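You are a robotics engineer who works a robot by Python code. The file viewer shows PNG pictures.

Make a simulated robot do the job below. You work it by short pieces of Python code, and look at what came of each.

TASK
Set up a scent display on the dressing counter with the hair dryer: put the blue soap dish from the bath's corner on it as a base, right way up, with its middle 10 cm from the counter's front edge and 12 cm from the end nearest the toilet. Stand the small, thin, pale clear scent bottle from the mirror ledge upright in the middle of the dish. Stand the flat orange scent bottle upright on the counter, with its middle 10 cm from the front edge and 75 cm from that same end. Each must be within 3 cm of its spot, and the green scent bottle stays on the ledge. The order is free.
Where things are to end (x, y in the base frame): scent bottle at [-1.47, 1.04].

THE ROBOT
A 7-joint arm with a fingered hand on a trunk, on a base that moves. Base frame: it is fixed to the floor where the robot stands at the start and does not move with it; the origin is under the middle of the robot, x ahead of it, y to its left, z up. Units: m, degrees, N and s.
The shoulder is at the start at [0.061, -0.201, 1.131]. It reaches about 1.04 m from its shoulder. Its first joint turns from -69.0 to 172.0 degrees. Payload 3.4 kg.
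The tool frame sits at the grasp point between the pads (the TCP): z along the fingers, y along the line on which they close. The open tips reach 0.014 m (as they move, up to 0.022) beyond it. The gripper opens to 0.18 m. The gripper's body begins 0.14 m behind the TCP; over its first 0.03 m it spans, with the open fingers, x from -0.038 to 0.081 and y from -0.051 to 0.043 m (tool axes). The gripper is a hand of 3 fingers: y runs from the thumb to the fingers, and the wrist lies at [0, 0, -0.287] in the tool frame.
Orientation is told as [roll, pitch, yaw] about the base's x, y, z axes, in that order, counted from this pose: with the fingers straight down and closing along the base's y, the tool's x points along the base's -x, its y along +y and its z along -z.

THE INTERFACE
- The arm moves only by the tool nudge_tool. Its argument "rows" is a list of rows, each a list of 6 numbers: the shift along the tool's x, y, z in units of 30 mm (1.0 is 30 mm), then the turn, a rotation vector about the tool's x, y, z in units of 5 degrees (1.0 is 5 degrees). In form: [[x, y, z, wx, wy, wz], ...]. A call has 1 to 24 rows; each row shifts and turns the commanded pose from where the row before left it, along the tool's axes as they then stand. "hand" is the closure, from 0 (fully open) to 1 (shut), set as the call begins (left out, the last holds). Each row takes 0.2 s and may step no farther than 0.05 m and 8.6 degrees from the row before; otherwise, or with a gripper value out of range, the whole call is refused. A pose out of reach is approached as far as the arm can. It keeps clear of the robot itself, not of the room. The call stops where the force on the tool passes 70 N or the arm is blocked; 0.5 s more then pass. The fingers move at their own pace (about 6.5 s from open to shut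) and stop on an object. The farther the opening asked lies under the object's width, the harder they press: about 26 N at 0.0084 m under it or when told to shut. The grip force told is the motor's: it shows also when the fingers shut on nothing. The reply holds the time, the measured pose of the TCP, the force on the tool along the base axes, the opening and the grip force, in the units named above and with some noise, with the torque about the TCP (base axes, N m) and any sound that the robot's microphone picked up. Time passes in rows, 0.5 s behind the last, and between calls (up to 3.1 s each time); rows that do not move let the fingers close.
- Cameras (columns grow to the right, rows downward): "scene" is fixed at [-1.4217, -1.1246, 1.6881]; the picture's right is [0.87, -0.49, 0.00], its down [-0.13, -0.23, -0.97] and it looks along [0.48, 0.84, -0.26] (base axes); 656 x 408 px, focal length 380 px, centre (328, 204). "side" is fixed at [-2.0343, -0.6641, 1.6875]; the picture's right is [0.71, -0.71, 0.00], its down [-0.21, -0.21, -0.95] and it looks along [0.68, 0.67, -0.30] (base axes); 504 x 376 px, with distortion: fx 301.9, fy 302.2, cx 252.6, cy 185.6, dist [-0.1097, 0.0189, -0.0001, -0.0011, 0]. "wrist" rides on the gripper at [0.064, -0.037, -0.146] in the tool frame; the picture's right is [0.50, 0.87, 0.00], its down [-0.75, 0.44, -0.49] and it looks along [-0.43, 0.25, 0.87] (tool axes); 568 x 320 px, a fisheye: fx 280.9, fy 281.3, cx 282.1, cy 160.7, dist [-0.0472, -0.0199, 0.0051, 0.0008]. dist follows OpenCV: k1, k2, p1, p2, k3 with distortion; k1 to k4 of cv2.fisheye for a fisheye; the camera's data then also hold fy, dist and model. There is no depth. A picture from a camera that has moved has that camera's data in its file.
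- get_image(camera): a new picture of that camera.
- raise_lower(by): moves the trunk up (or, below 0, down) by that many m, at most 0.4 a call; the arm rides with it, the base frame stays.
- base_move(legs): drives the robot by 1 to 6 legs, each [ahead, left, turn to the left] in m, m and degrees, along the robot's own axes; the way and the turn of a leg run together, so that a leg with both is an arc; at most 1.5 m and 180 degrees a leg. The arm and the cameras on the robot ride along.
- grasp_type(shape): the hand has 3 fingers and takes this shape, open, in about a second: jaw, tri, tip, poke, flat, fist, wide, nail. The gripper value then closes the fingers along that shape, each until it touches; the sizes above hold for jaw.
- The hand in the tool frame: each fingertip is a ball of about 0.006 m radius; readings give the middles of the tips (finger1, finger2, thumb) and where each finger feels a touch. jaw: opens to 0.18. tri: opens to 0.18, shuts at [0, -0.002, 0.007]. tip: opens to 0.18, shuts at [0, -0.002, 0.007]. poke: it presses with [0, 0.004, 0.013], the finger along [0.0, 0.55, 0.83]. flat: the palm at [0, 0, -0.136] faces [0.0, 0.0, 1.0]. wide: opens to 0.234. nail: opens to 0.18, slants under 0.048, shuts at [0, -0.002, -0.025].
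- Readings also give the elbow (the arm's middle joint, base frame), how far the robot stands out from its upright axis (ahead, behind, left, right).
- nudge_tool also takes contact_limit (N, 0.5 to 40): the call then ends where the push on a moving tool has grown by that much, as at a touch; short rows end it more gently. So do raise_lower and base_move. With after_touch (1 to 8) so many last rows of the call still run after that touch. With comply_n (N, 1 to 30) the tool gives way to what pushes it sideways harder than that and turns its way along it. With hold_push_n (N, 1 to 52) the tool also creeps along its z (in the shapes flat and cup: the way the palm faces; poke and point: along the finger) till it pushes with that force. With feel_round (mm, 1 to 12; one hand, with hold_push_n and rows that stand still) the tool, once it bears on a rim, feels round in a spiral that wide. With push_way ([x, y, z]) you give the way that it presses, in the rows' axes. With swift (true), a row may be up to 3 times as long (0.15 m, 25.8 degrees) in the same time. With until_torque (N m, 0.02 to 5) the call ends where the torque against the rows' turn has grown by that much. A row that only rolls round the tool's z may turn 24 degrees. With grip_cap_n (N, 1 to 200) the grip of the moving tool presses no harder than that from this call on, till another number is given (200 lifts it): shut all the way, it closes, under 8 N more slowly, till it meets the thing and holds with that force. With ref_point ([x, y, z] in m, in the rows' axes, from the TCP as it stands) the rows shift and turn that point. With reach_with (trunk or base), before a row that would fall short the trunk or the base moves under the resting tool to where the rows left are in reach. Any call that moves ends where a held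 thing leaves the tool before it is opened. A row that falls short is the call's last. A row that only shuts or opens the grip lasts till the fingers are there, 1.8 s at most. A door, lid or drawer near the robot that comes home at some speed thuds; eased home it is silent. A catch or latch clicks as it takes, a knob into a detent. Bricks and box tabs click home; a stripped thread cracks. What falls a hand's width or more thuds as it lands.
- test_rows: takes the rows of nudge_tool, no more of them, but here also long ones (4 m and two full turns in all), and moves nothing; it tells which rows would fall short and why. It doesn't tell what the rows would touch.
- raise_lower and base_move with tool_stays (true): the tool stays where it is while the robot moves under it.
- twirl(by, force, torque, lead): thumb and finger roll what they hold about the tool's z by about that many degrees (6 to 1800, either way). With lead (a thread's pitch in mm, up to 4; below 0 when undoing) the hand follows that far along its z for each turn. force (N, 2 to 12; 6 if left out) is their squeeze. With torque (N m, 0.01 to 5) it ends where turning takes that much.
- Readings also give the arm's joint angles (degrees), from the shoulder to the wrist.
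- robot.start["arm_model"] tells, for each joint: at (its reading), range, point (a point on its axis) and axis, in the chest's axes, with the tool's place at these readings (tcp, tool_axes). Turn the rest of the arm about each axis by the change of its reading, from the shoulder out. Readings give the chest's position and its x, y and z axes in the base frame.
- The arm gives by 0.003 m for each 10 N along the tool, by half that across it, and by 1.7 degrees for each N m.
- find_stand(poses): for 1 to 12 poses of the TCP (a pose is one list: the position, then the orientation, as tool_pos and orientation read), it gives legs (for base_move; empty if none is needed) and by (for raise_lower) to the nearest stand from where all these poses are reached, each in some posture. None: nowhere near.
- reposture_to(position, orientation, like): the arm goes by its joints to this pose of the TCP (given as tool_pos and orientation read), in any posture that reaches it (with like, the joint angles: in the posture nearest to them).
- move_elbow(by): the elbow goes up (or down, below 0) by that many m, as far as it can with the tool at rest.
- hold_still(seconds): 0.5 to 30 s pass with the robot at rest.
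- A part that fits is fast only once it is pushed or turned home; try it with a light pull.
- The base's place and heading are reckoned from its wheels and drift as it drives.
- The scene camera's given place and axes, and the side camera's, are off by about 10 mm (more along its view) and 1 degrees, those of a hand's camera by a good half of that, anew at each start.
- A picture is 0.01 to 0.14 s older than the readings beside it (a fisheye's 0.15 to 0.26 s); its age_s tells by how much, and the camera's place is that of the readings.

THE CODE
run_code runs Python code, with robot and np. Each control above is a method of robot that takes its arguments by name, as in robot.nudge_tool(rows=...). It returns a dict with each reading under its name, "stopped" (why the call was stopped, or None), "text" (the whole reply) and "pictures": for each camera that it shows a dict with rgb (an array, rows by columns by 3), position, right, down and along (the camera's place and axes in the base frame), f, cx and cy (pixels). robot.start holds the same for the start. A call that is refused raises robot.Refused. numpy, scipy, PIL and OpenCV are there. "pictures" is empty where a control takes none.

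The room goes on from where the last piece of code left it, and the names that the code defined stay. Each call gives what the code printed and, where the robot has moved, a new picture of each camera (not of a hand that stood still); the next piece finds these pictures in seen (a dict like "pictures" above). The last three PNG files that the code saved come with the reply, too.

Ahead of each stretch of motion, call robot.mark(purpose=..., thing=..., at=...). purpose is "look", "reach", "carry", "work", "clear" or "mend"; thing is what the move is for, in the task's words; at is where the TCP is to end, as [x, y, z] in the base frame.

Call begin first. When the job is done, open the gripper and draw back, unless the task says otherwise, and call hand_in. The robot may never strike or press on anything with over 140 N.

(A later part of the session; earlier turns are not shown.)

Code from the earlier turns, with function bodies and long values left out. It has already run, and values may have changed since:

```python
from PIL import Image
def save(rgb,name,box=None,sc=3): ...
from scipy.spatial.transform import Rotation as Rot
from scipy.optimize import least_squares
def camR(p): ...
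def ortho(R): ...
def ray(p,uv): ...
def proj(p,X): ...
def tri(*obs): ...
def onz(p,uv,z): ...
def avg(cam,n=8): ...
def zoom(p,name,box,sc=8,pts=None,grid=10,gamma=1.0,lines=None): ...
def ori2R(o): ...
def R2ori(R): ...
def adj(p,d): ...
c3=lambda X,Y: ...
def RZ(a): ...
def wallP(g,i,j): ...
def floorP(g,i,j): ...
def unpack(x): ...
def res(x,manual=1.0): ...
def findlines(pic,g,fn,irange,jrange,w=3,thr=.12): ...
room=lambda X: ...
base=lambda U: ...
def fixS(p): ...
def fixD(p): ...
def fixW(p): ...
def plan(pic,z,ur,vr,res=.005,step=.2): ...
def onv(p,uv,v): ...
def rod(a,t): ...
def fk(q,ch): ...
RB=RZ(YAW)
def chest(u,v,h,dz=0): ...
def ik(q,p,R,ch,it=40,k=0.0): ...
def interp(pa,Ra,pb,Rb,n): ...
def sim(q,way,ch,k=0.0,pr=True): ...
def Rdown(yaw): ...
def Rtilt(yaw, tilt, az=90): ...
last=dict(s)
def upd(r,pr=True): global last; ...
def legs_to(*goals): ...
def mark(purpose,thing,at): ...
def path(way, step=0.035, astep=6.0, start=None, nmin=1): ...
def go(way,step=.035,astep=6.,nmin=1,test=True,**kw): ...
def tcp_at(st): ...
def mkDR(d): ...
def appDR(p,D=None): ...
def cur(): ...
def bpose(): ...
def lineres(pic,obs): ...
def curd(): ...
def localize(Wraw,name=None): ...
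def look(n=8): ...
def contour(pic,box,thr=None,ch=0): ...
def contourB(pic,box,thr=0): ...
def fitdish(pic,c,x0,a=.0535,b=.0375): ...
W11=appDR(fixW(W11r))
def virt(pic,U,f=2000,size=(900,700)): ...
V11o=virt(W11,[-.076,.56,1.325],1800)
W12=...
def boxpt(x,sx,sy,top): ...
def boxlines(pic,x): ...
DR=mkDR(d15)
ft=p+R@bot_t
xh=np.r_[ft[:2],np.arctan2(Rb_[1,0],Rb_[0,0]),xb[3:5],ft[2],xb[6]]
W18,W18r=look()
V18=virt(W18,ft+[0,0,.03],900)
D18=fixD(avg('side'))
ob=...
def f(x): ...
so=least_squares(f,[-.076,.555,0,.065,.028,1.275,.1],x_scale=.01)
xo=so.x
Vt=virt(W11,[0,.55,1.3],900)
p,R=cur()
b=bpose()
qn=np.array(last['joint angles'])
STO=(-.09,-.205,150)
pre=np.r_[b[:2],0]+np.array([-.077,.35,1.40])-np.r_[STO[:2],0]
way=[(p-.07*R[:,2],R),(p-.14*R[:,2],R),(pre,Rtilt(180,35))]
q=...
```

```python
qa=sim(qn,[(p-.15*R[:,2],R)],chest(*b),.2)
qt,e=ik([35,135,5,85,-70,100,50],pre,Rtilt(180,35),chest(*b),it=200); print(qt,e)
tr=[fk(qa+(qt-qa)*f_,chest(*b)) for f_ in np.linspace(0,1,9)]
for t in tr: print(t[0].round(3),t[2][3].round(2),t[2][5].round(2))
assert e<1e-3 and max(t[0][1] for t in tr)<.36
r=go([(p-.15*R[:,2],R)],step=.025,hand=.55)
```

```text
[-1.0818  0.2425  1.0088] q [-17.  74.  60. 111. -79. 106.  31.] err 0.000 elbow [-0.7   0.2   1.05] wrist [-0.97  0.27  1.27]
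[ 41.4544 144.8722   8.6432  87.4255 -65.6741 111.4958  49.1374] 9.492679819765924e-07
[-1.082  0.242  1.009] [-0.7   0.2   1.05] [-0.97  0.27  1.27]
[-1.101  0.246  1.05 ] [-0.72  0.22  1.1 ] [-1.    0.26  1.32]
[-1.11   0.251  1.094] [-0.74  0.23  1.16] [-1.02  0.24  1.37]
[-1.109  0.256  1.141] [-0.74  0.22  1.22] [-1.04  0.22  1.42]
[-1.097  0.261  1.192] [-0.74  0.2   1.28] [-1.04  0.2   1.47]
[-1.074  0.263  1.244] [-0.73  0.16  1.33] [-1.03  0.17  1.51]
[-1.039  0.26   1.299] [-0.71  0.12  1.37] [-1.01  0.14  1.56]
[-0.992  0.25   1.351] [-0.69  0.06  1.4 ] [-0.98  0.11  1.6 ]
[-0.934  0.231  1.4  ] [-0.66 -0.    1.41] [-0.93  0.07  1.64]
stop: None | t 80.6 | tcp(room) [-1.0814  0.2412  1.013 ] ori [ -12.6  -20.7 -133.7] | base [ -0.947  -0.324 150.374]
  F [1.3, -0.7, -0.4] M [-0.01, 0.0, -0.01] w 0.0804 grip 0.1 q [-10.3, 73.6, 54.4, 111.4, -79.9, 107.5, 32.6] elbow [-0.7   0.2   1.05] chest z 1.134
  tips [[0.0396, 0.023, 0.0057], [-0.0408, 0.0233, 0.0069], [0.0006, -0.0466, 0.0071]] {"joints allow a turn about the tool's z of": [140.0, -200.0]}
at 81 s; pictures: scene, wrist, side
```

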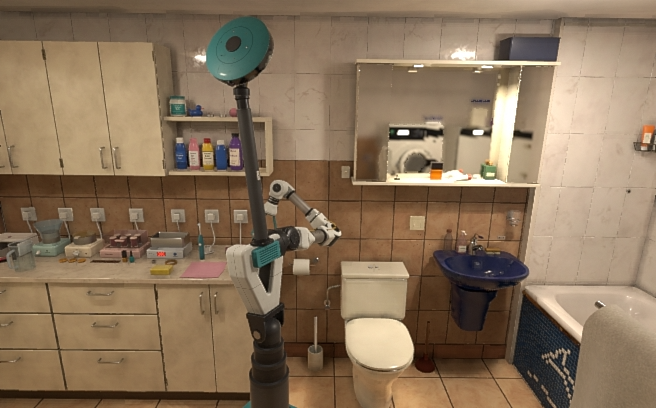

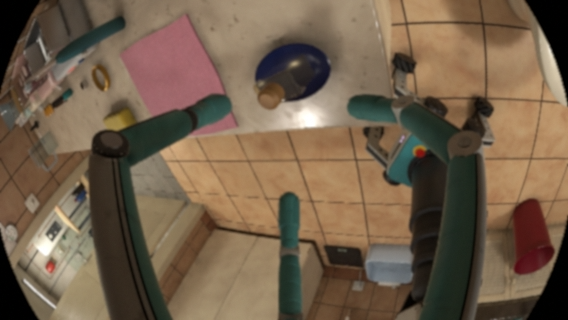

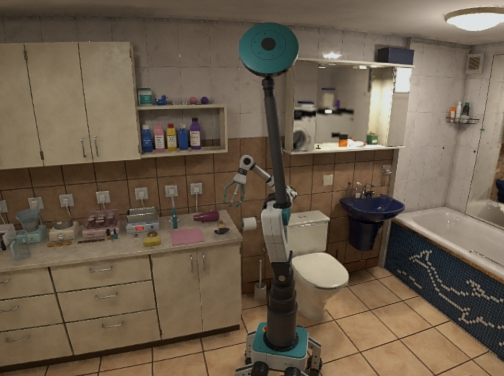

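```python
W19,W19r=look()
def odo(p,R): return [float(v) for v in DR[0].T@(base(p)-DR[1])],[float(v) for v in R2ori(DR[0].T@RB@R)]
mark('reach','flat orange scent bottle',[-.077,.541,1.332])
po,oo=odo(pre,Rtilt(180,35))
r=upd(robot.reposture_to(position=po,orientation=oo,like=[float(v) for v in qt]))
if r['stopped'] is None and np.abs(np.array(r['joint angles'])-qt).max()<20:
    L=legs_to((-.27,-.42,150),STO); print(L,tcp_at(STO))
    r=upd(robot.base_move(legs=L))
    W20r=avg('wrist'); d20,_=localize(W20r,'a.png')
```

```text
stop: None | t 84.3 | tcp(room) [-0.9338  0.2326  1.4   ] ori [-35.1   0.  179.9] | base [ -0.947  -0.324 150.374]
  F [0.6, -0.9, -0.9] M [0.0, 0.01, 0.0] w 0.0804 grip 0.0 q [40.9, 145.8, 8.6, 87.5, -65.0, 110.7, 49.3] elbow [-0.65 -0.01  1.42] chest z 1.1333
  tips [[0.0396, 0.023, 0.0057], [-0.0408, 0.0233, 0.0069], [0.0006, -0.0466, 0.0071]] {}
[[-0.6353503959428927, -0.2531622850146831, -0.3740389216772826], [-0.048384572681199, -0.27619546181365434, 0.0]] [-0.073   0.3513  1.4   ]
stop: None | t 90.3 | tcp(room) [-0.0777  0.3399  1.3994] ori [ -34.9   -0.1 -179.8] | base [ -0.09   -0.219 150.374]
  F [-1.0, 0.0, 0.4] M [0.0, 0.01, -0.03] w 0.0804 grip 0.1 q [40.9, 145.7, 8.6, 87.5, -64.8, 110.8, 49.3] elbow [0.2  0.1  1.42] chest z 1.1348
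  tips [[0.0396, 0.023, 0.0057], [-0.0408, 0.0233, 0.0069], [0.0006, -0.0466, 0.0071]] {}
drift [-0.014 -0.013] -0.3965815542766285 n [30, 51] med 0.29550041934389876 sd [0.0006 0.0007 0.0008]
at 90 s; pictures: scene, wrist, side, a.png
```

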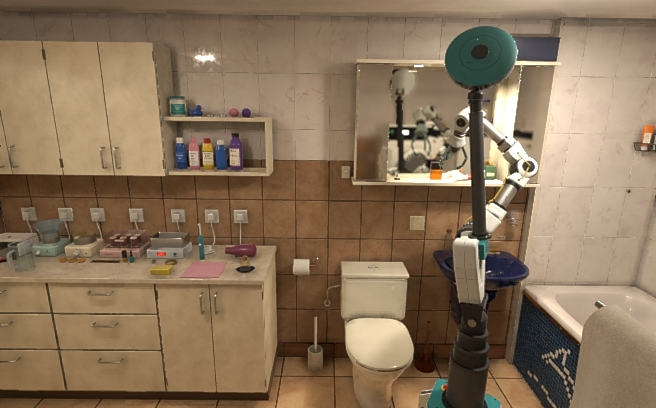

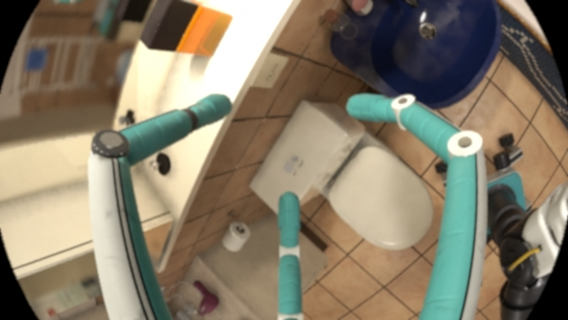

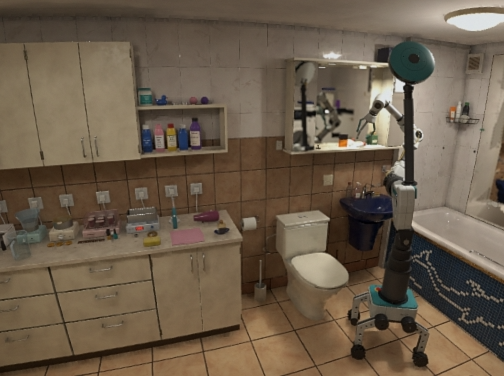

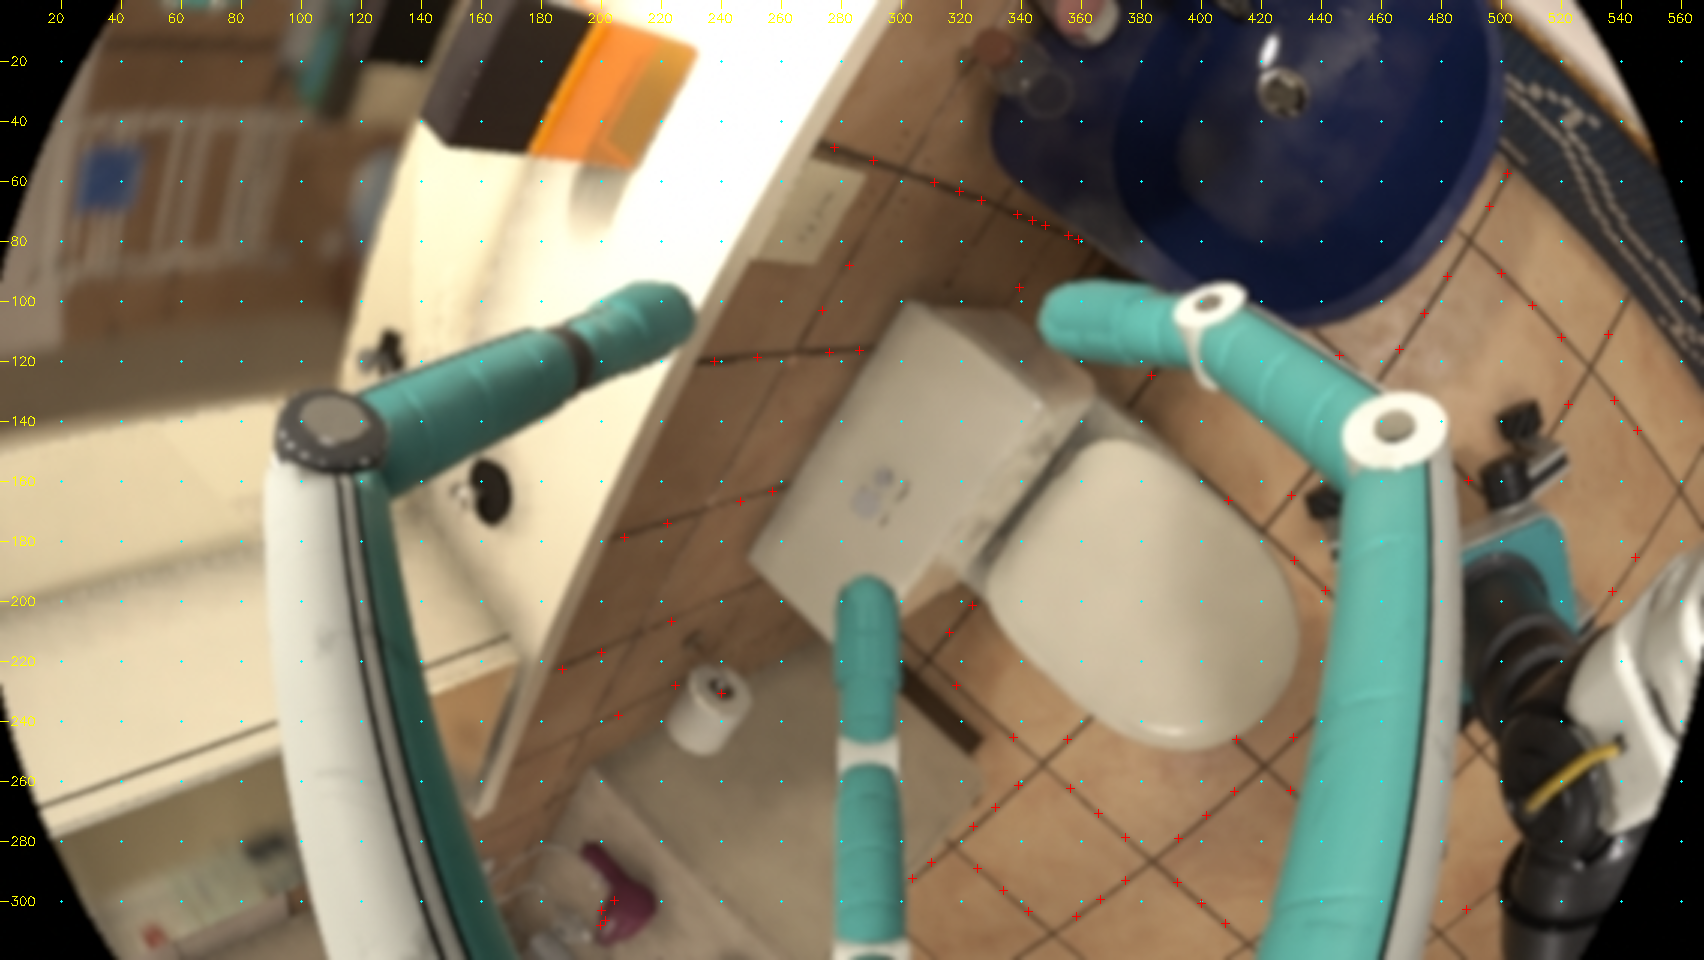

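```python
DR=mkDR(d20); W20=appDR(fixW(W20r))
print([proj(W20,boxpt(xo,*k)).round(1) for k in[(-1,-1,0),(1,-1,0),(-1,-1,1),(-1,1,1)]])
wayA=[([-.077,.48,1.42],Rtilt(180,27)),([-.077,.538,1.41],Rtilt(180,22))]
r1,ps=path(wayA,.025); r2,ps2=path([([-.077,.542,1.37],Rtilt(180,16)),([-.077,.541,1.332],Rtilt(180,15))],.012,start=ps[-1])
print(robot.test_rows(rows=r1+r2)['text'])
r=go(wayA,step=.025)
if r:
    W21,W21r=look(); V21=virt(W21,[-.077,.55,1.335],1000)
    zoom(V21,'a.png',(0,0,900,700),1,grid=50,gamma=.8,lines=boxlines(V21,xo))
```

```text
[array([213.5,  56.1]), array([235.6,  15.2]), array([150.3,  48.1]), array([140.4,  38.5])]
every row is in reach
fingertips at the last pose, as now bent (base frame): [[0.227, 0.484, 1.32], [0.156, 0.521, 1.32], [0.223, 0.563, 1.338]]
stop: None | t 92.9 | tcp(room) [-0.0741  0.5369  1.4096] ori [ -22.    -0.3 -179.9] | base [ -0.093  -0.229 150.205]
  F [0.8, 0.3, 0.6] M [0.0, -0.03, 0.01] w 0.0804 grip 0.0 q [9.3, 141.6, 4.4, 36.5, -65.0, 111.2, 16.9] elbow [0.07 0.21 1.44] chest z 1.1336
  tips [[0.0396, 0.023, 0.0057], [-0.0408, 0.0233, 0.0069], [0.0006, -0.0466, 0.0071]] {"joints allow a turn about the tool's z of": [150.0, -190.0]}
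at 93 s; pictures: scene, wrist, side, a.png
```

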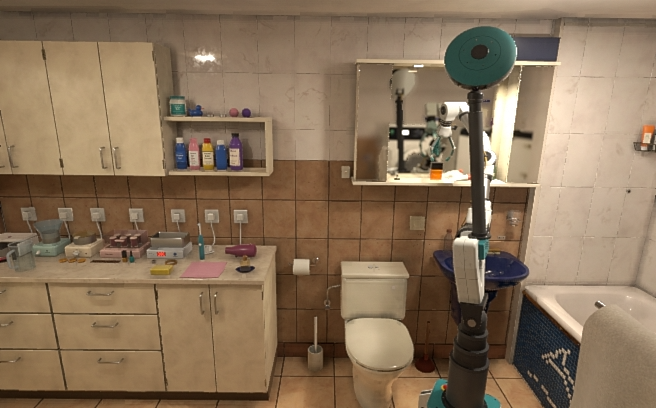

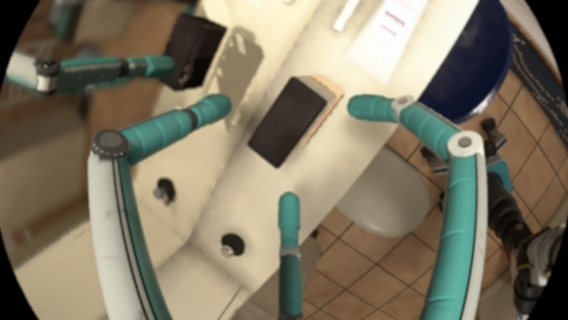

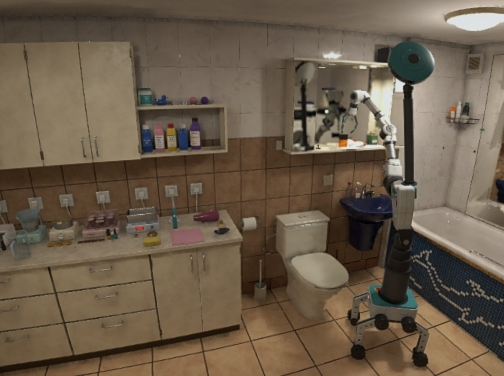

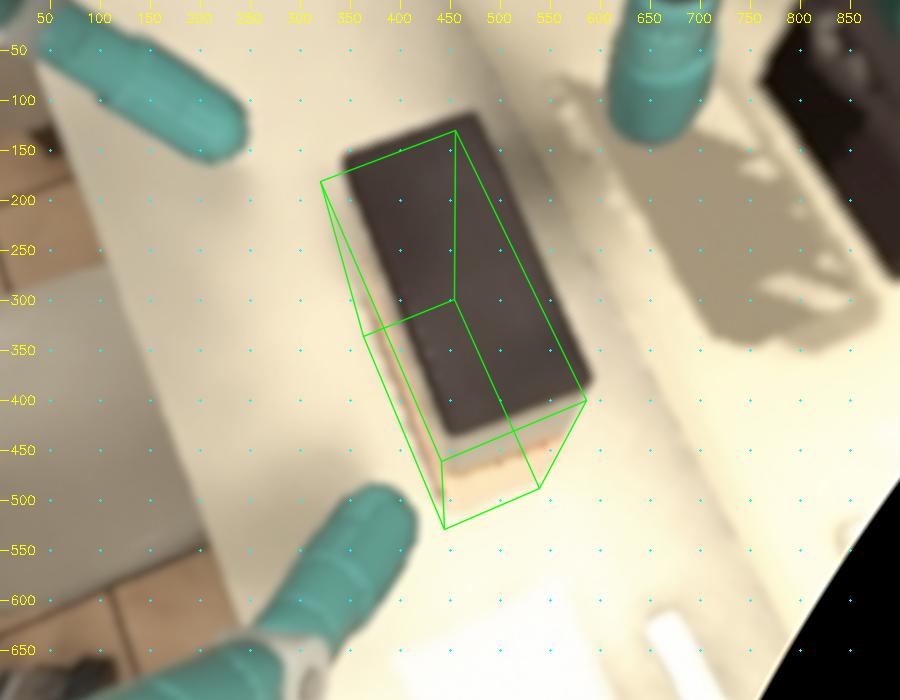

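```python
ob=[(V21,(-1,-1,1),(340,157)),(V21,(-1,1,1),(474,109)),(V21,(1,1,1),(596,381)),(V21,(1,-1,1),(450,440)),(W20,(-1,-1,0),(212,56)),(W20,(1,-1,0),(233,16)),(W20,(-1,-1,1),(148.5,48.5)),(W20,(-1,1,1),(139.5,39))]
def f(x): return np.r_[np.ravel([(proj(p,boxpt(x,*k))-uv)*(3 if p is W20 else 1) for p,k,uv in ob]),(x[5]-1.275)*5000]
so=least_squares(f,xo,x_scale=.01); xo2=so.x; print(xo2,np.degrees(xo2[2]),so.fun.round(0))
az=90+np.degrees(xo2[2]); assert abs(az-90)<5
Rg=Rtilt(az+90,15,az); e_=np.array([np.cos(np.radians(az)),np.sin(np.radians(az)),0])
pg=np.r_[xo2[:2],xo2[5]+.05]-.007*e_-.007*Rg[:,2]; print(pg)
mark('reach','flat orange scent bottle',pg)
r=go([(pg+[0,0,.045],Rtilt(az+90,16,az)),(pg,Rg)],step=.012)
if r:
    W22,W22r=look(); V22=virt(W22,[-.08,.55,1.345],700)
    zoom(V22,'a.png',(0,0,900,700),1,grid=50,gamma=.8,lines=boxlines(V22,xo2))
    p,R=cur(); print((p+np.array(last['fingertips'])@R.T-np.r_[xo2[:2],xo2[5]])@RZ(xo2[2]))
```

```text
[-0.0798  0.5541 -0.0384  0.0634  0.0302  1.2747  0.1032] -2.2000831818930773 [-1.  2. -0.  3.  1.  1.  1. -1. -5.  2. -0.  1. -2.  2. -3. -0. -1.]
[-0.0801  0.5453  1.3315]
stop: None | t 94.9 | tcp(room) [-0.0834  0.5477  1.3328] ori [-14.9   0.4 177.6] | base [ -0.092  -0.229 150.205]
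  F [-0.2, -0.8, -0.9] M [-0.01, 0.0, 0.01] w 0.0804 grip 0.0 q [10.1, 136.1, 2.2, 45.2, -64.3, 110.2, 24.6] elbow [0.08 0.23 1.41] chest z 1.1335
  tips [[0.0396, 0.023, 0.0057], [-0.0408, 0.0233, 0.0069], [0.0006, -0.0466, 0.0071]] {"joints allow a turn about the tool's z of": [150.0, -190.0]}
[[ 0.0363 -0.0275  0.0469]
 [-0.0441 -0.0272  0.0451]
 [-0.0026  0.0403  0.0632]]
at 95 s; pictures: scene, wrist, side, a.png
```

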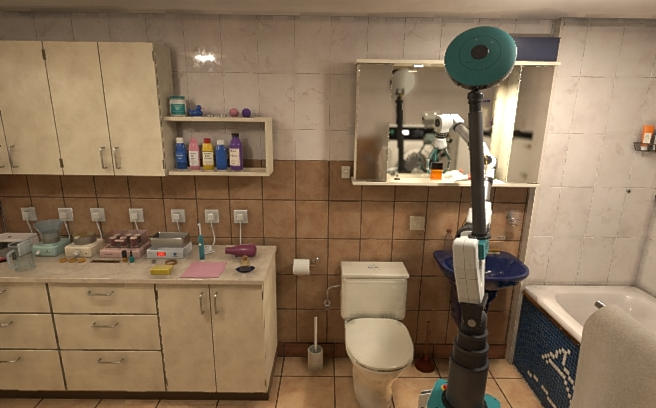

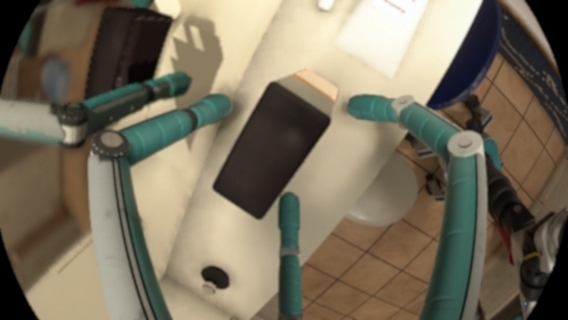

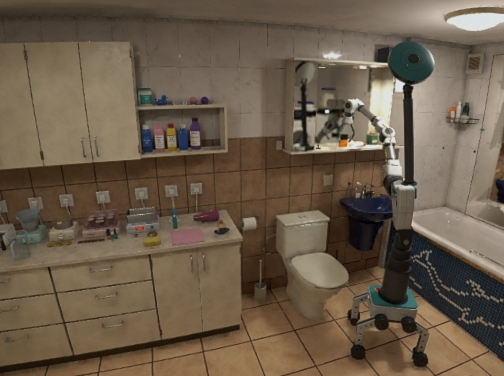

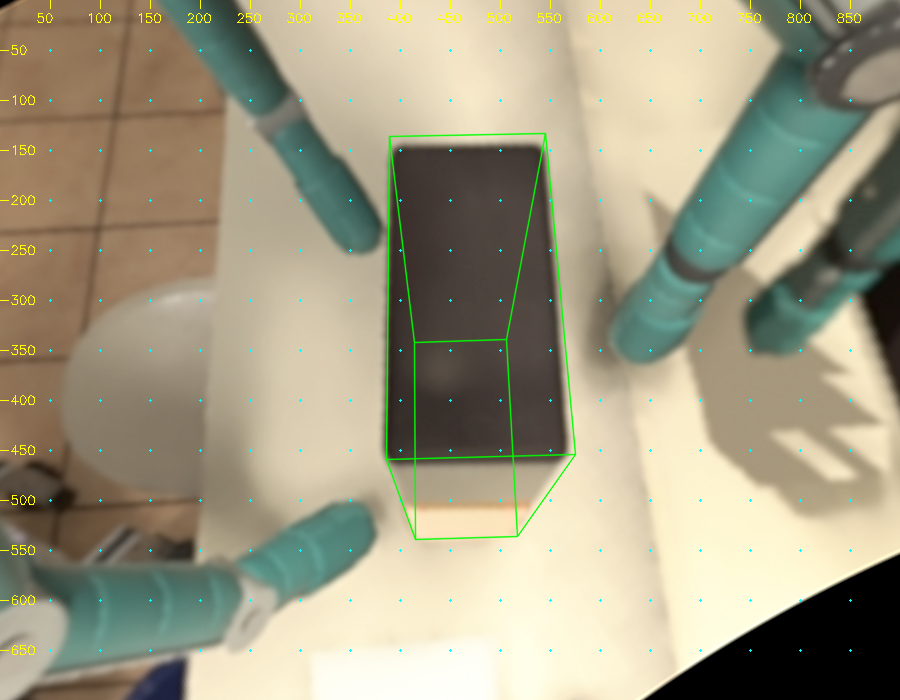

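```python
p,R=cur(); dv=R.T@(RZ(xo2[2])@np.array([.005,-.003,-.001]))/.03
r=upd(robot.nudge_tool(rows=[[*map(float,dv),0,0,0]]+[[0]*6]*8,hand=.79,grip_cap_n=14))
W23,W23r=look(); V23=virt(W23,[-.08,.55,1.345],700)
zoom(V23,'a.png',(0,0,900,700),1,grid=50,gamma=.8,lines=boxlines(V23,xo2))
p,R=cur(); print((p+np.array(last['fingertips'])@R.T-np.r_[xo2[:2],xo2[5]])@RZ(xo2[2]))
```

```text
stop: None | t 97.3 | tcp(room) [-0.0776  0.5436  1.3318] ori [-14.9   0.4 177.6] | base [ -0.092  -0.229 150.205]
  F [0.0, -0.7, 1.5] M [0.01, 0.05, 0.0] w 0.0405 grip 8.2 q [11.4, 135.7, 1.7, 46.3, -64.7, 110.3, 24.8] elbow [0.09 0.23 1.41] chest z 1.1336
  tips [[0.0152, 0.014, 0.0051], [-0.015, 0.0132, 0.0054], [-0.0003, -0.0276, 0.0067]] {'mean force': [-0.32, -0.34, 0.81], 'touch': [[0.0146, 0.0096, 0.0078], [-0.0159, 0.0083, 0.0077], [-0.0004, -0.0244, 0.0061]], "joints allow a turn about the tool's z of": [150.0, -190.0]}
[[ 0.0178 -0.0227  0.0486]
 [-0.0124 -0.0217  0.0483]
 [ 0.0024  0.018   0.0577]]
at 97 s; pictures: scene, wrist, side, a.png
```

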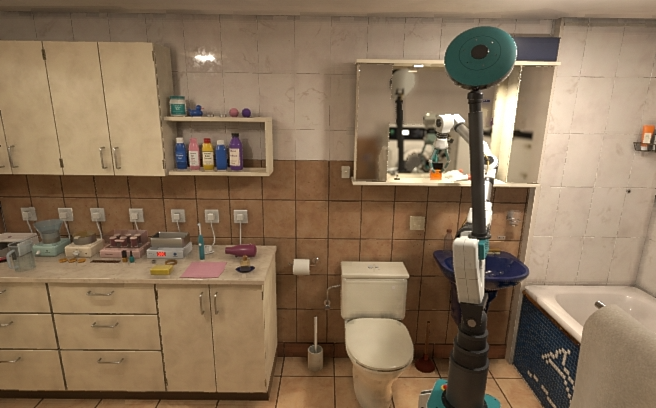

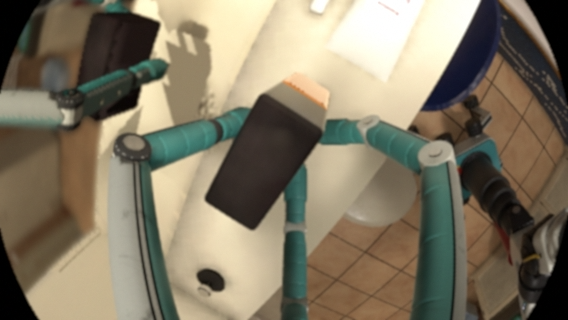

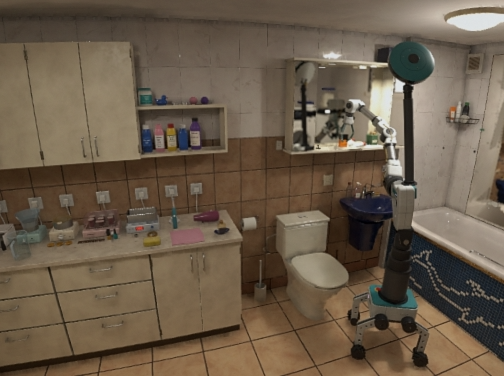

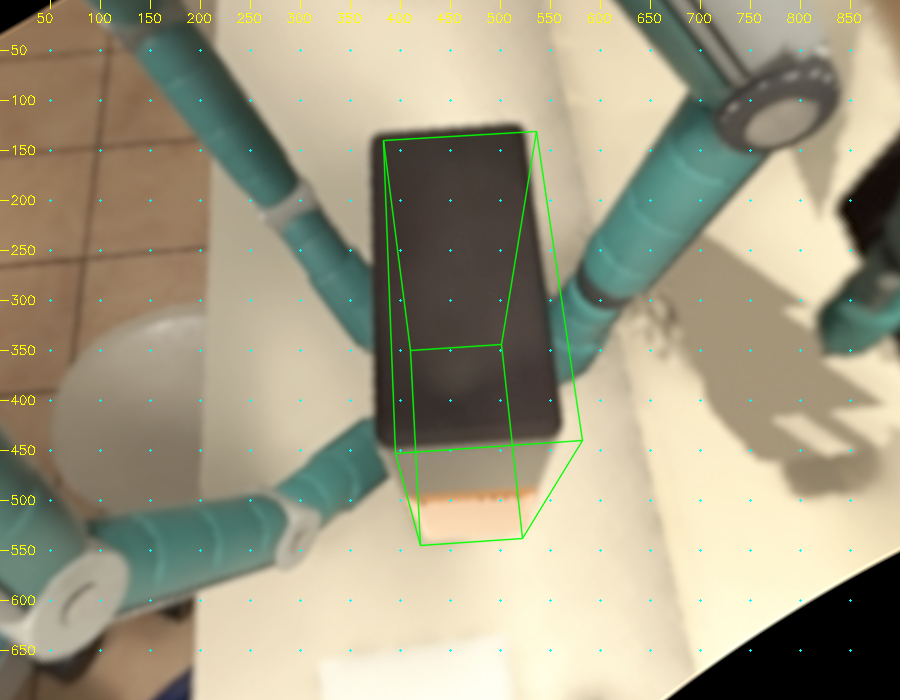

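```python
p,R=cur(); pG2,RG2=p.copy(),R.copy()
bot_t2=R.T@(np.r_[xo2[:2],xo2[5]]-p); Rbt2=R.T@RZ(xo2[2])
mark('carry','flat orange scent bottle',[-1.787,.22,.877])
r=go([(p+[0,0,.015],R),(p+[0,-.012,.025],R)],step=.008,hand=.81)
if r:
    W24,W24r=look(); p,R=cur(); ft=p+R@bot_t2; Rb_=R@Rbt2; xh=np.r_[ft[:2],np.arctan2(Rb_[1,0],Rb_[0,0]),xo2[3:5],ft[2],xo2[6]]
    V24=virt(W24,ft+[0,0,.07],700); zoom(V24,'a.png',(0,0,900,700),1,grid=50,gamma=1.5,lines=boxlines(V24,xh))
```

```text
stop: None | t 98.9 | tcp(room) [-0.0787  0.5318  1.3567] ori [-14.9   0.4 177.6] | base [ -0.092  -0.229 150.205]
  F [0.6, 0.3, -2.0] M [-0.05, 0.03, -0.04] w 0.0367 grip 7.7 q [10.3, 138.2, 2.3, 42.9, -63.5, 112.7, 23.1] elbow [0.08 0.22 1.42] chest z 1.1335
  tips [[0.0109, 0.0125, 0.0049], [-0.01, 0.013, 0.0047], [-0.0002, -0.0268, 0.0068]] {'touch': [[0.0103, 0.0096, 0.0074], [-0.0114, 0.009, 0.007], [0.0003, -0.023, 0.0055]], "joints allow a turn about the tool's z of": [150.0, -190.0]}
at 99 s; pictures: scene, wrist, side, a.png
```

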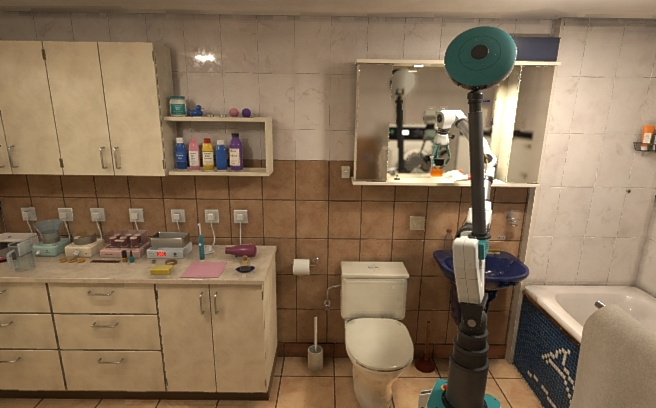

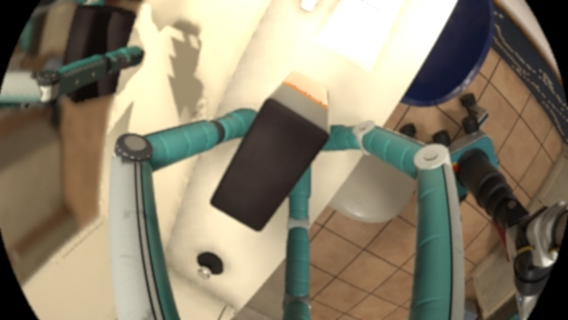

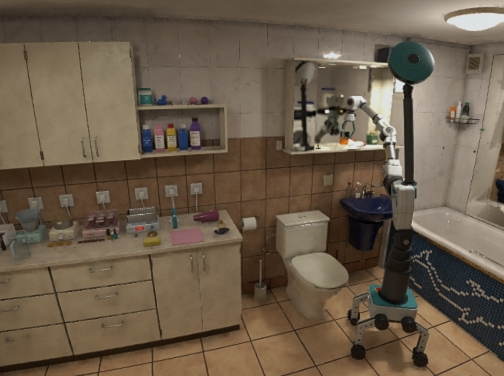

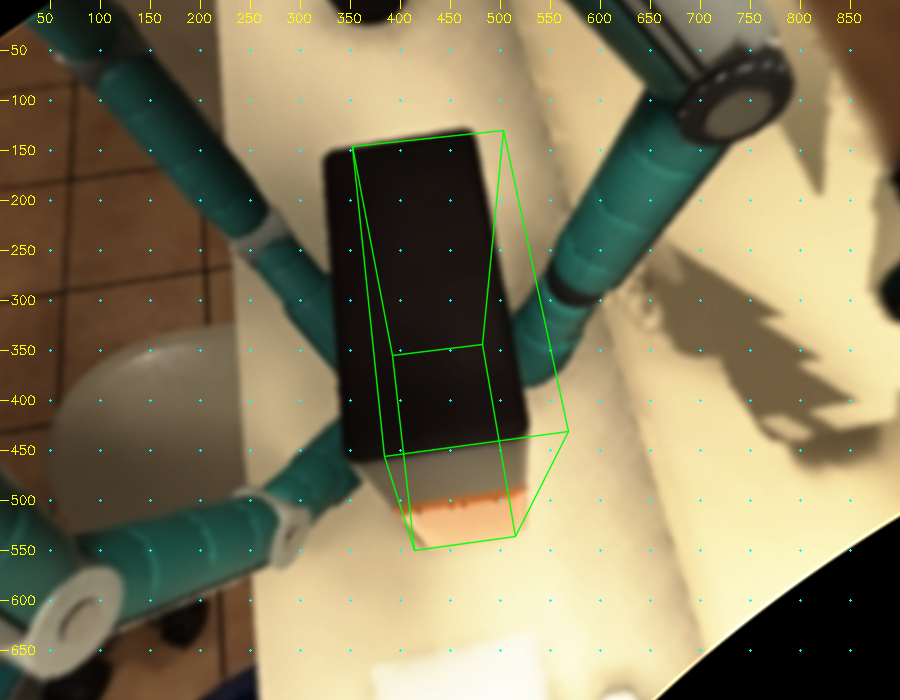

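```python
p,R=cur(); Rc_=Rtilt(180,12)
way=[(p+[-.005,-.10,0],R),([-.12,.35,1.335],R),([-.2,.28,1.2],Rc_),([-.22,.29,1.05],Rc_)]
r=go(way,step=.025,hand=.86,grip_cap_n=11)
```

```text
stop: None | t 104.5 | tcp(room) [-0.22    0.2892  1.0479] ori [ -12.2   -0.1 -179.9] | base [ -0.092  -0.229 150.205]
  F [-0.3, -0.8, -1.5] M [-0.01, 0.01, 0.0] w 0.0368 grip 10.9 q [23.2, 128.1, -2.4, 122.3, -63.2, 81.8, 85.5] elbow [0.15 0.24 1.37] chest z 1.1334
  tips [[0.0097, 0.0125, 0.0038], [-0.01, 0.013, 0.0047], [-0.0002, -0.0268, 0.0068]] {'touch': [[0.0102, 0.0086, 0.0079], [-0.0101, 0.0086, 0.0065], [0.0001, -0.0226, 0.0057]], "joints allow a turn about the tool's z of": [100.0, -260.0]}
at 105 s; pictures: scene, wrist, side
```

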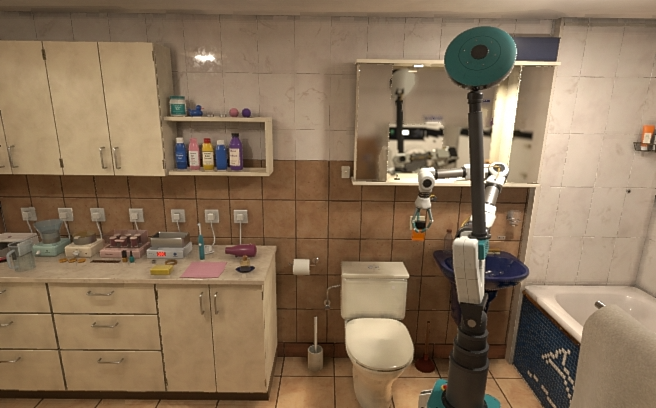

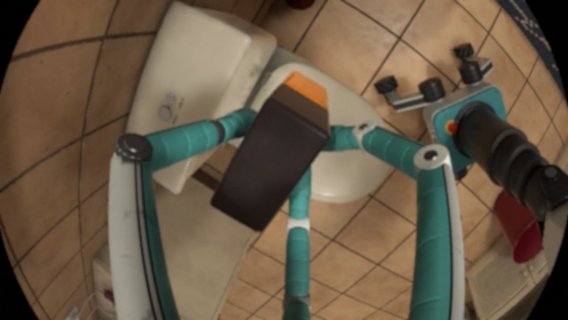

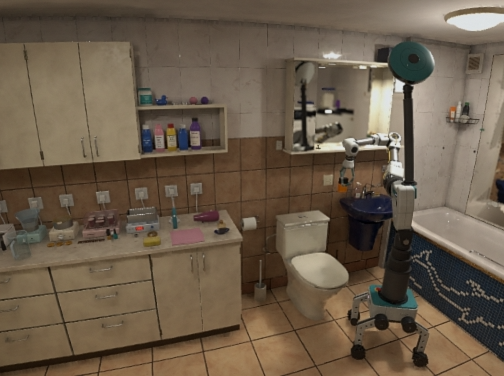

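```python
W25,W25r=look(); p25,R25=cur()
st=(-1.65,-.35,150); L=legs_to((-.27,-.42,150),st); print(L,tcp_at(st))
r=upd(robot.base_move(legs=L))
W26r=avg('wrist'); d26,_=localize(W26r,'a.png'); DR=mkDR(d26); W26=appDR(fixW(W26r))
Image.fromarray(plan(W26,.82,(-2.1,-1.45),(0,.5),.0006,.05)).save('b.png')
zoom(W25,'c.png',(195,60,355,245),6,grid=10,gamma=.7)
```

```text
[[0.058576864874535915, 0.25441490829727215, -0.20549869304474555], [1.2301150572225252, 0.6293782217350892, 0.0]] [-1.7757  0.1683  1.0479]
stop: None | t 113.0 | tcp(room) [-1.7787  0.1604  1.0478] ori [-12.1  -0.3 179.9] | base [ -1.649  -0.357 150.105]
  F [0.1, -0.6, -2.3] M [-0.01, 0.0, 0.0] w 0.0368 grip 10.5 q [23.4, 128.0, -2.6, 122.3, -63.2, 81.9, 85.4] elbow [-1.41  0.1   1.37] chest z 1.1353
  tips [[0.0097, 0.0125, 0.0038], [-0.01, 0.013, 0.0047], [-0.0002, -0.0268, 0.0068]] {'touch': [[0.0099, 0.0087, 0.0079], [-0.0104, 0.0089, 0.0075], [-0.0001, -0.023, 0.0058]]}
drift [-0.0159  0.0063] -0.8517464066503888 n [9, 42] med 0.2178060298010694 sd [0.0006 0.0006 0.0007]
at 113 s; pictures: scene, wrist, side, a.png, b.png, c.png
```

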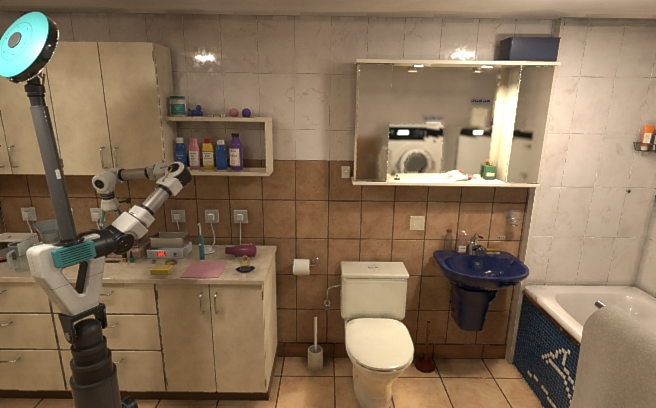

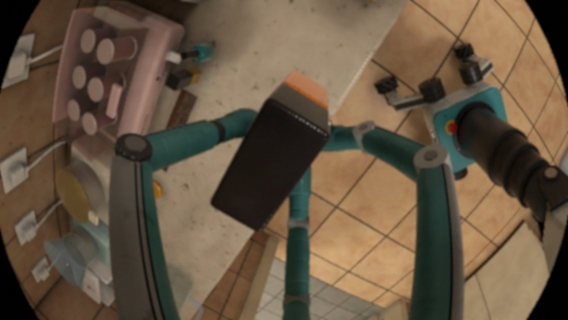

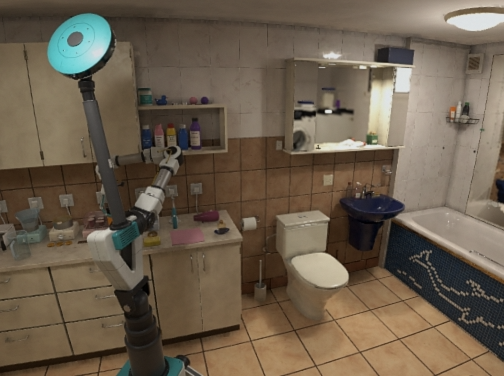

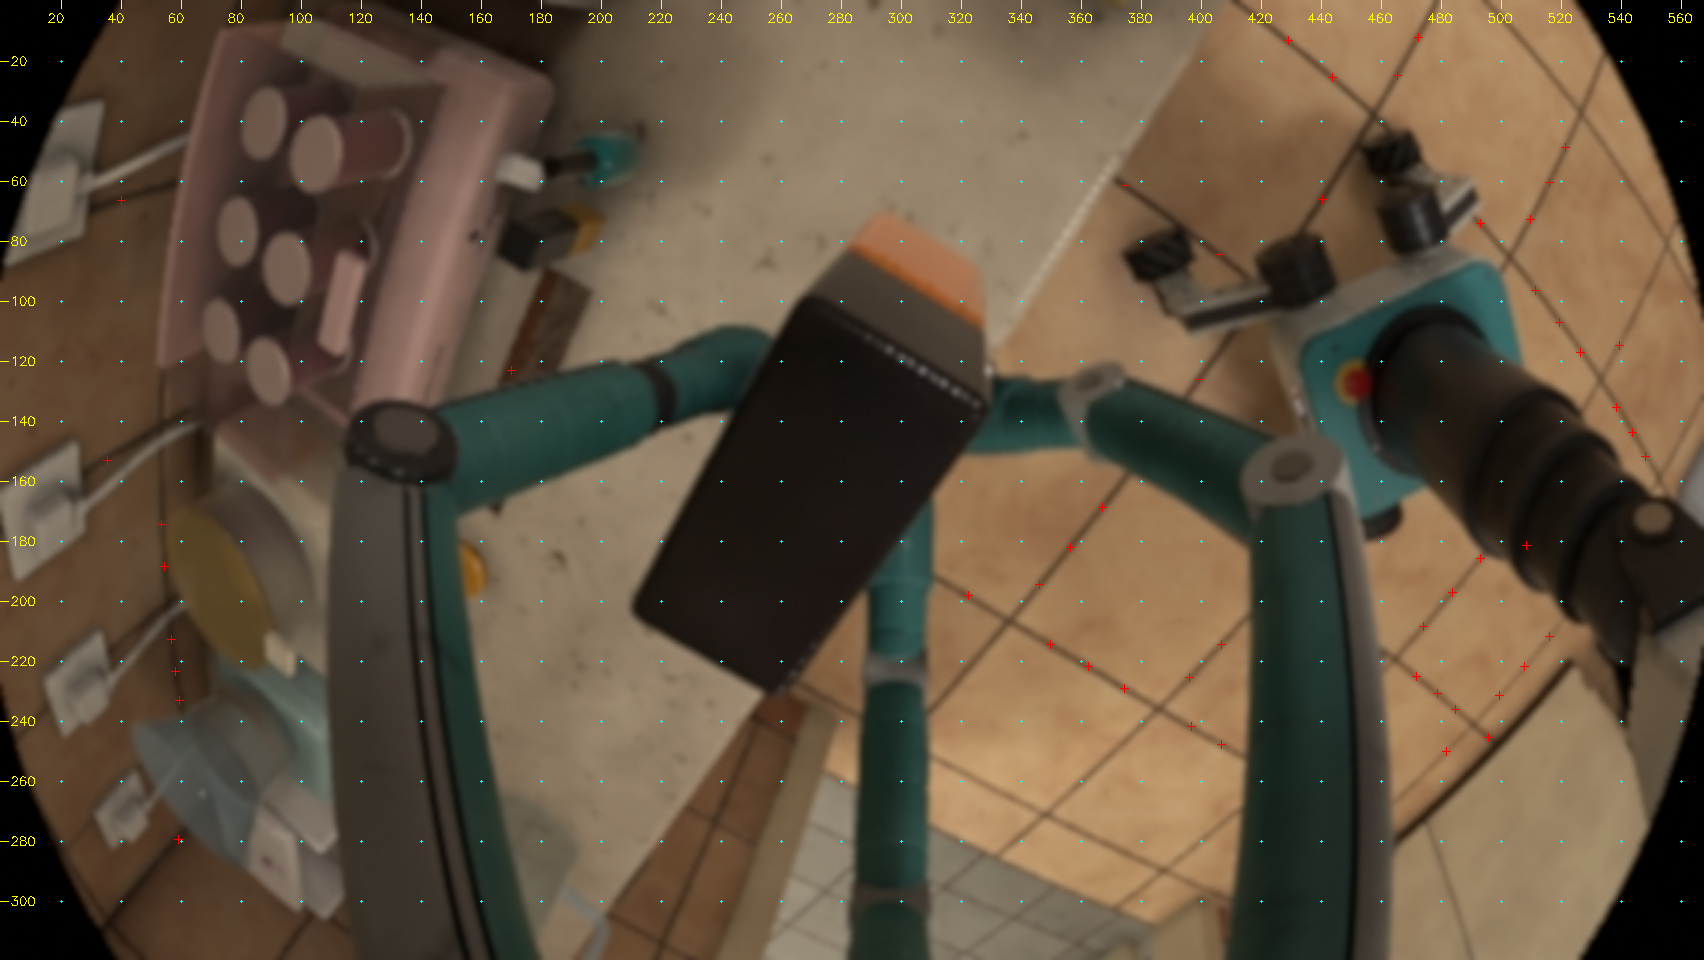

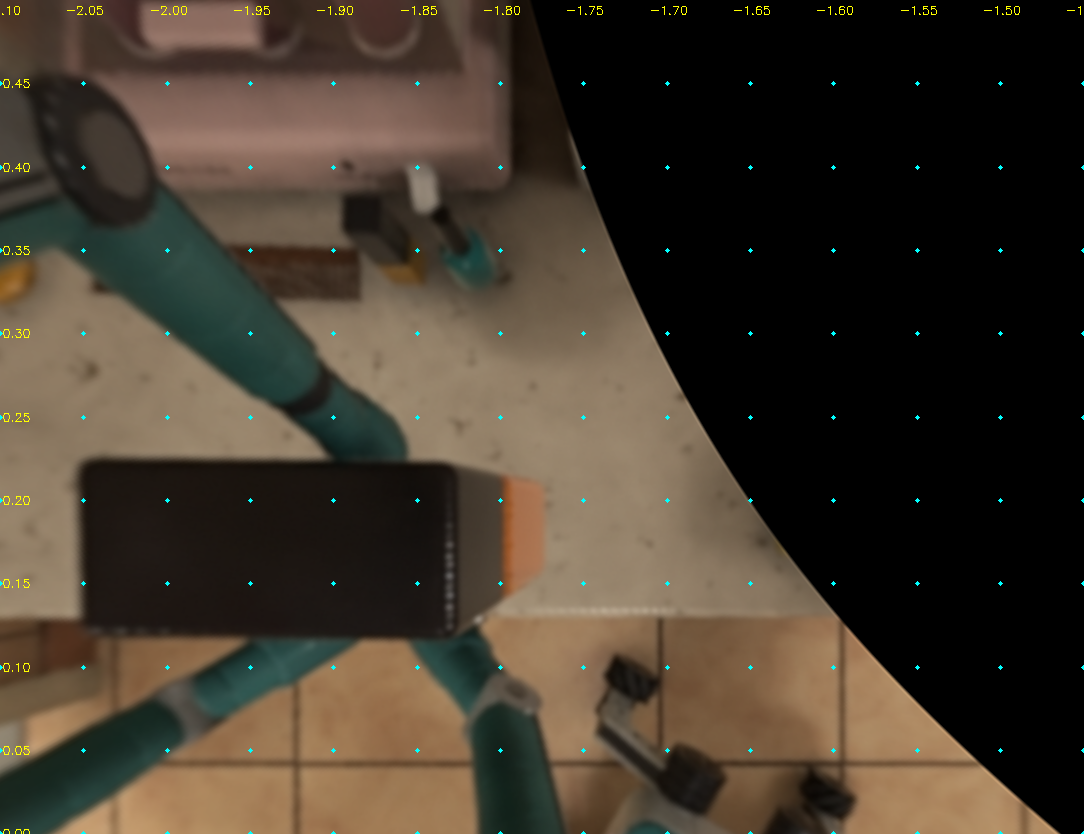

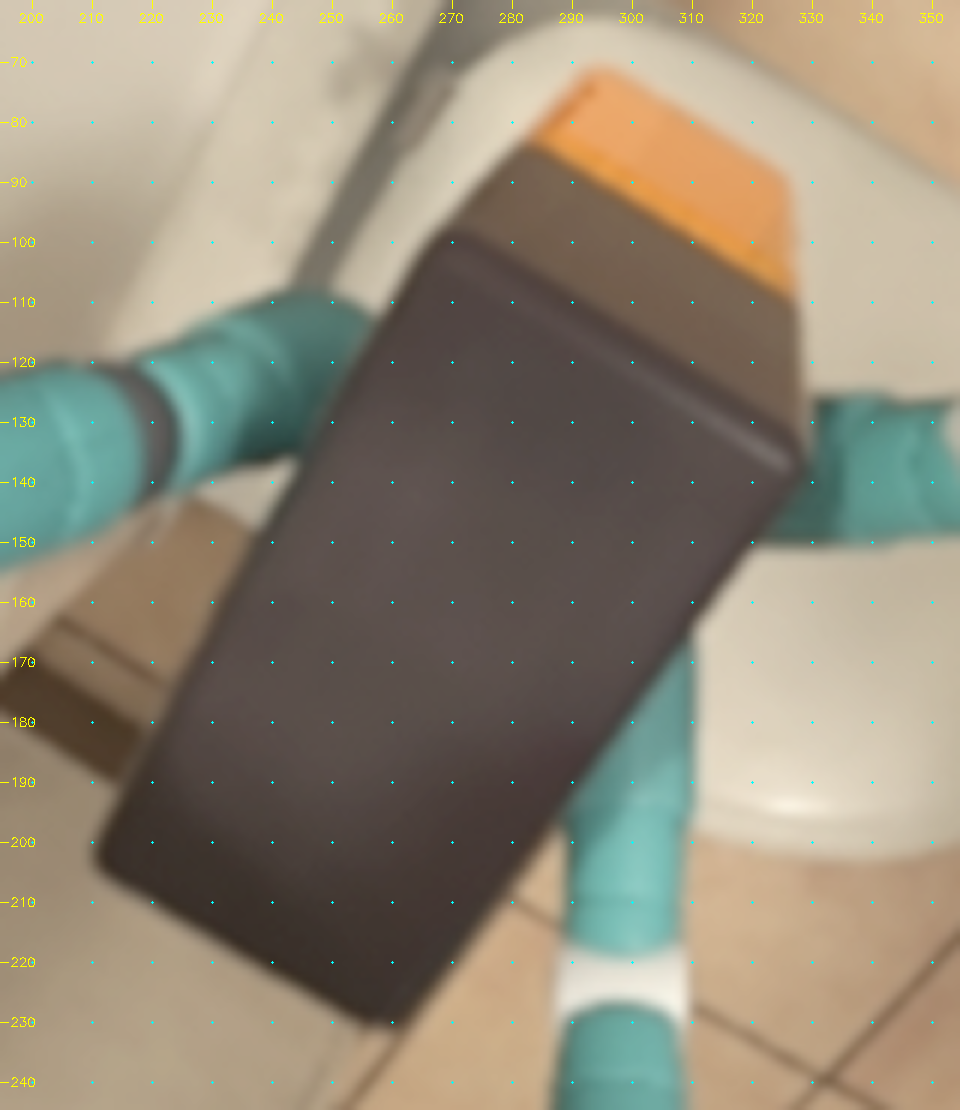

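```python
dims=np.array([.0625,.0295,.103])
def fit6(pic,ob,ft):
    def f(x):
        R=Rot.from_rotvec(x[3:]).as_matrix()
        return np.ravel([proj(pic,base(x[:3]+R@(np.array(k)*[.5,.5,1]*dims)))-uv for k,uv in ob])
    so=least_squares(f,np.r_[ft,0,0,0],x_scale=.01); print(so.x[:3],np.degrees(so.x[3:]),so.fun.round(1)); return so.x
x22=fit6(V22,[((-1,-1,1),(391,146)),((-1,1,1),(543,143)),((1,1,1),(568,460)),((1,-1,1),(385,463)),((1,-1,0),(416,541)),((1,1,0),(517,540))],[-.08,.55,1.275])
p,R=cur()
x26=fit6(W26,[((1,1,1),(268.5,96)),((1,-1,1),(331,136)),((-1,-1,1),(259.5,233)),((-1,1,1),(208.8,203.5)),((1,1,0),(294.5,69.5)),((1,-1,0),(326.5,88.5))],p+R@bot_t2)
print(p+R@bot_t2,np.degrees(Rot.from_matrix(R@Rbt2).as_rotvec()))
```

```text
[-0.0786  0.5544  1.2738] [ 0.3593 -0.1235 -2.7711] [ 0.2 -0.3 -0.1  0.2  0.1  0.  -0.2  0.   0.9  0.4 -0.9 -0.3]
[-1.7774  0.1826  0.9926] [ 2.763   0.7785 -0.9305] [ 0.1  0.7  0.1 -0.7 -0.2 -0.3 -0.1  0.3 -0.6 -0.8  0.7  0.9]
[-1.7787  0.1775  0.9903] [-2.7954  0.718  -0.3576]
at 113 s; pictures: none, as the robot has not moved
```

```python
bot_t2=R.T@(x26[:3]-p); Rbt2=R.T@Rot.from_rotvec(x26[3:]-np.radians([.25,0,0])).as_matrix()
Rp=Rbt2.T; OS=np.array([-1.787,.227]); pp=np.r_[OS,.821]-Rp@bot_t2; print(pp,R2ori(Rp))
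mark('carry','flat orange scent bottle',pp)
r=go([(pp+[0,0,.09],Rp),(pp+[0,0,.014],Rp)],step=.022)
if r:
    p,R=cur(); print('foot',p+R@bot_t2)
    r=go([(pp+[0,0,.004],Rp),(pp+[0,0,-.008],Rp)],step=.0015,contact_limit=3)
    W27,W27r=look(); p,R=cur(); ft=p+R@bot_t2; Rb_=R@Rbt2; xh=np.r_[ft[:2],np.arctan2(Rb_[1,0],Rb_[0,0]),dims[:2],ft[2],dims[2]]; print(xh)
    V27=virt(W27,ft+[0,0,.07],700); zoom(V27,'a.png',(0,0,900,700),1,grid=50,gamma=.7,lines=boxlines(V27,xh))
```

```text
[-1.7857  0.2167  0.8768] [  -9.5882    0.4823 -179.615 ]
stop: None | t 115.3 | tcp(room) [-1.7859  0.2184  0.8896] ori [  -9.7    0.5 -179.4] | base [ -1.65   -0.348 149.65 ]
  F [1.0, 0.6, -1.5] M [-0.05, 0.04, 0.02] w 0.0368 grip 11.3 q [7.6, 118.2, -9.3, 121.3, -80.2, 68.2, 88.1] elbow [-1.45  0.16  1.31] chest z 1.1336
  tips [[0.0097, 0.0125, 0.0038], [-0.01, 0.013, 0.0047], [-0.0002, -0.0268, 0.0068]] {'touch': [[0.0108, 0.0091, 0.0073], [-0.0094, 0.0085, 0.0073], [0.0, -0.0231, 0.0057]], "joints allow a turn about the tool's z of": [100.0, -260.0]}
foot [-1.7872  0.2288  0.8339]
stop: stopped in row 11: the force on the tool changed by as much as was asked; the commanded pose now lies on the row's line, as far along as the tool got | t 117.9 | tcp(room) [-1.7862  0.2148  0.8806] ori [  -9.8    0.6 -179.4] | base [ -1.65   -0.348 149.65 ]
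  F [-0.1, 0.1, 0.3] M [-0.02, -0.01, -0.02] w 0.0368 grip 11.6 q [6.4, 117.8, -9.3, 121.9, -81.4, 67.3, 89.2] elbow [-1.45  0.16  1.31] chest z 1.1335
  tips [[0.0097, 0.0125, 0.0038], [-0.01, 0.013, 0.0047], [-0.0002, -0.0268, 0.0068]] {'touch': [[0.0094, 0.009, 0.0082], [-0.0098, 0.0096, 0.0079], [-0.0007, -0.0228, 0.0058]], "joints allow a turn about the tool's z of": [100.0, -260.0], 'stopped in row 11': "the force on the tool changed by as much as was asked; the commanded pose now lies on the row's line, as far along as the tool got"}
[-1.7874  0.2252  0.0029  0.0625  0.0295  0.8249  0.103 ]
at 118 s; pictures: scene, wrist, side, a.png
```

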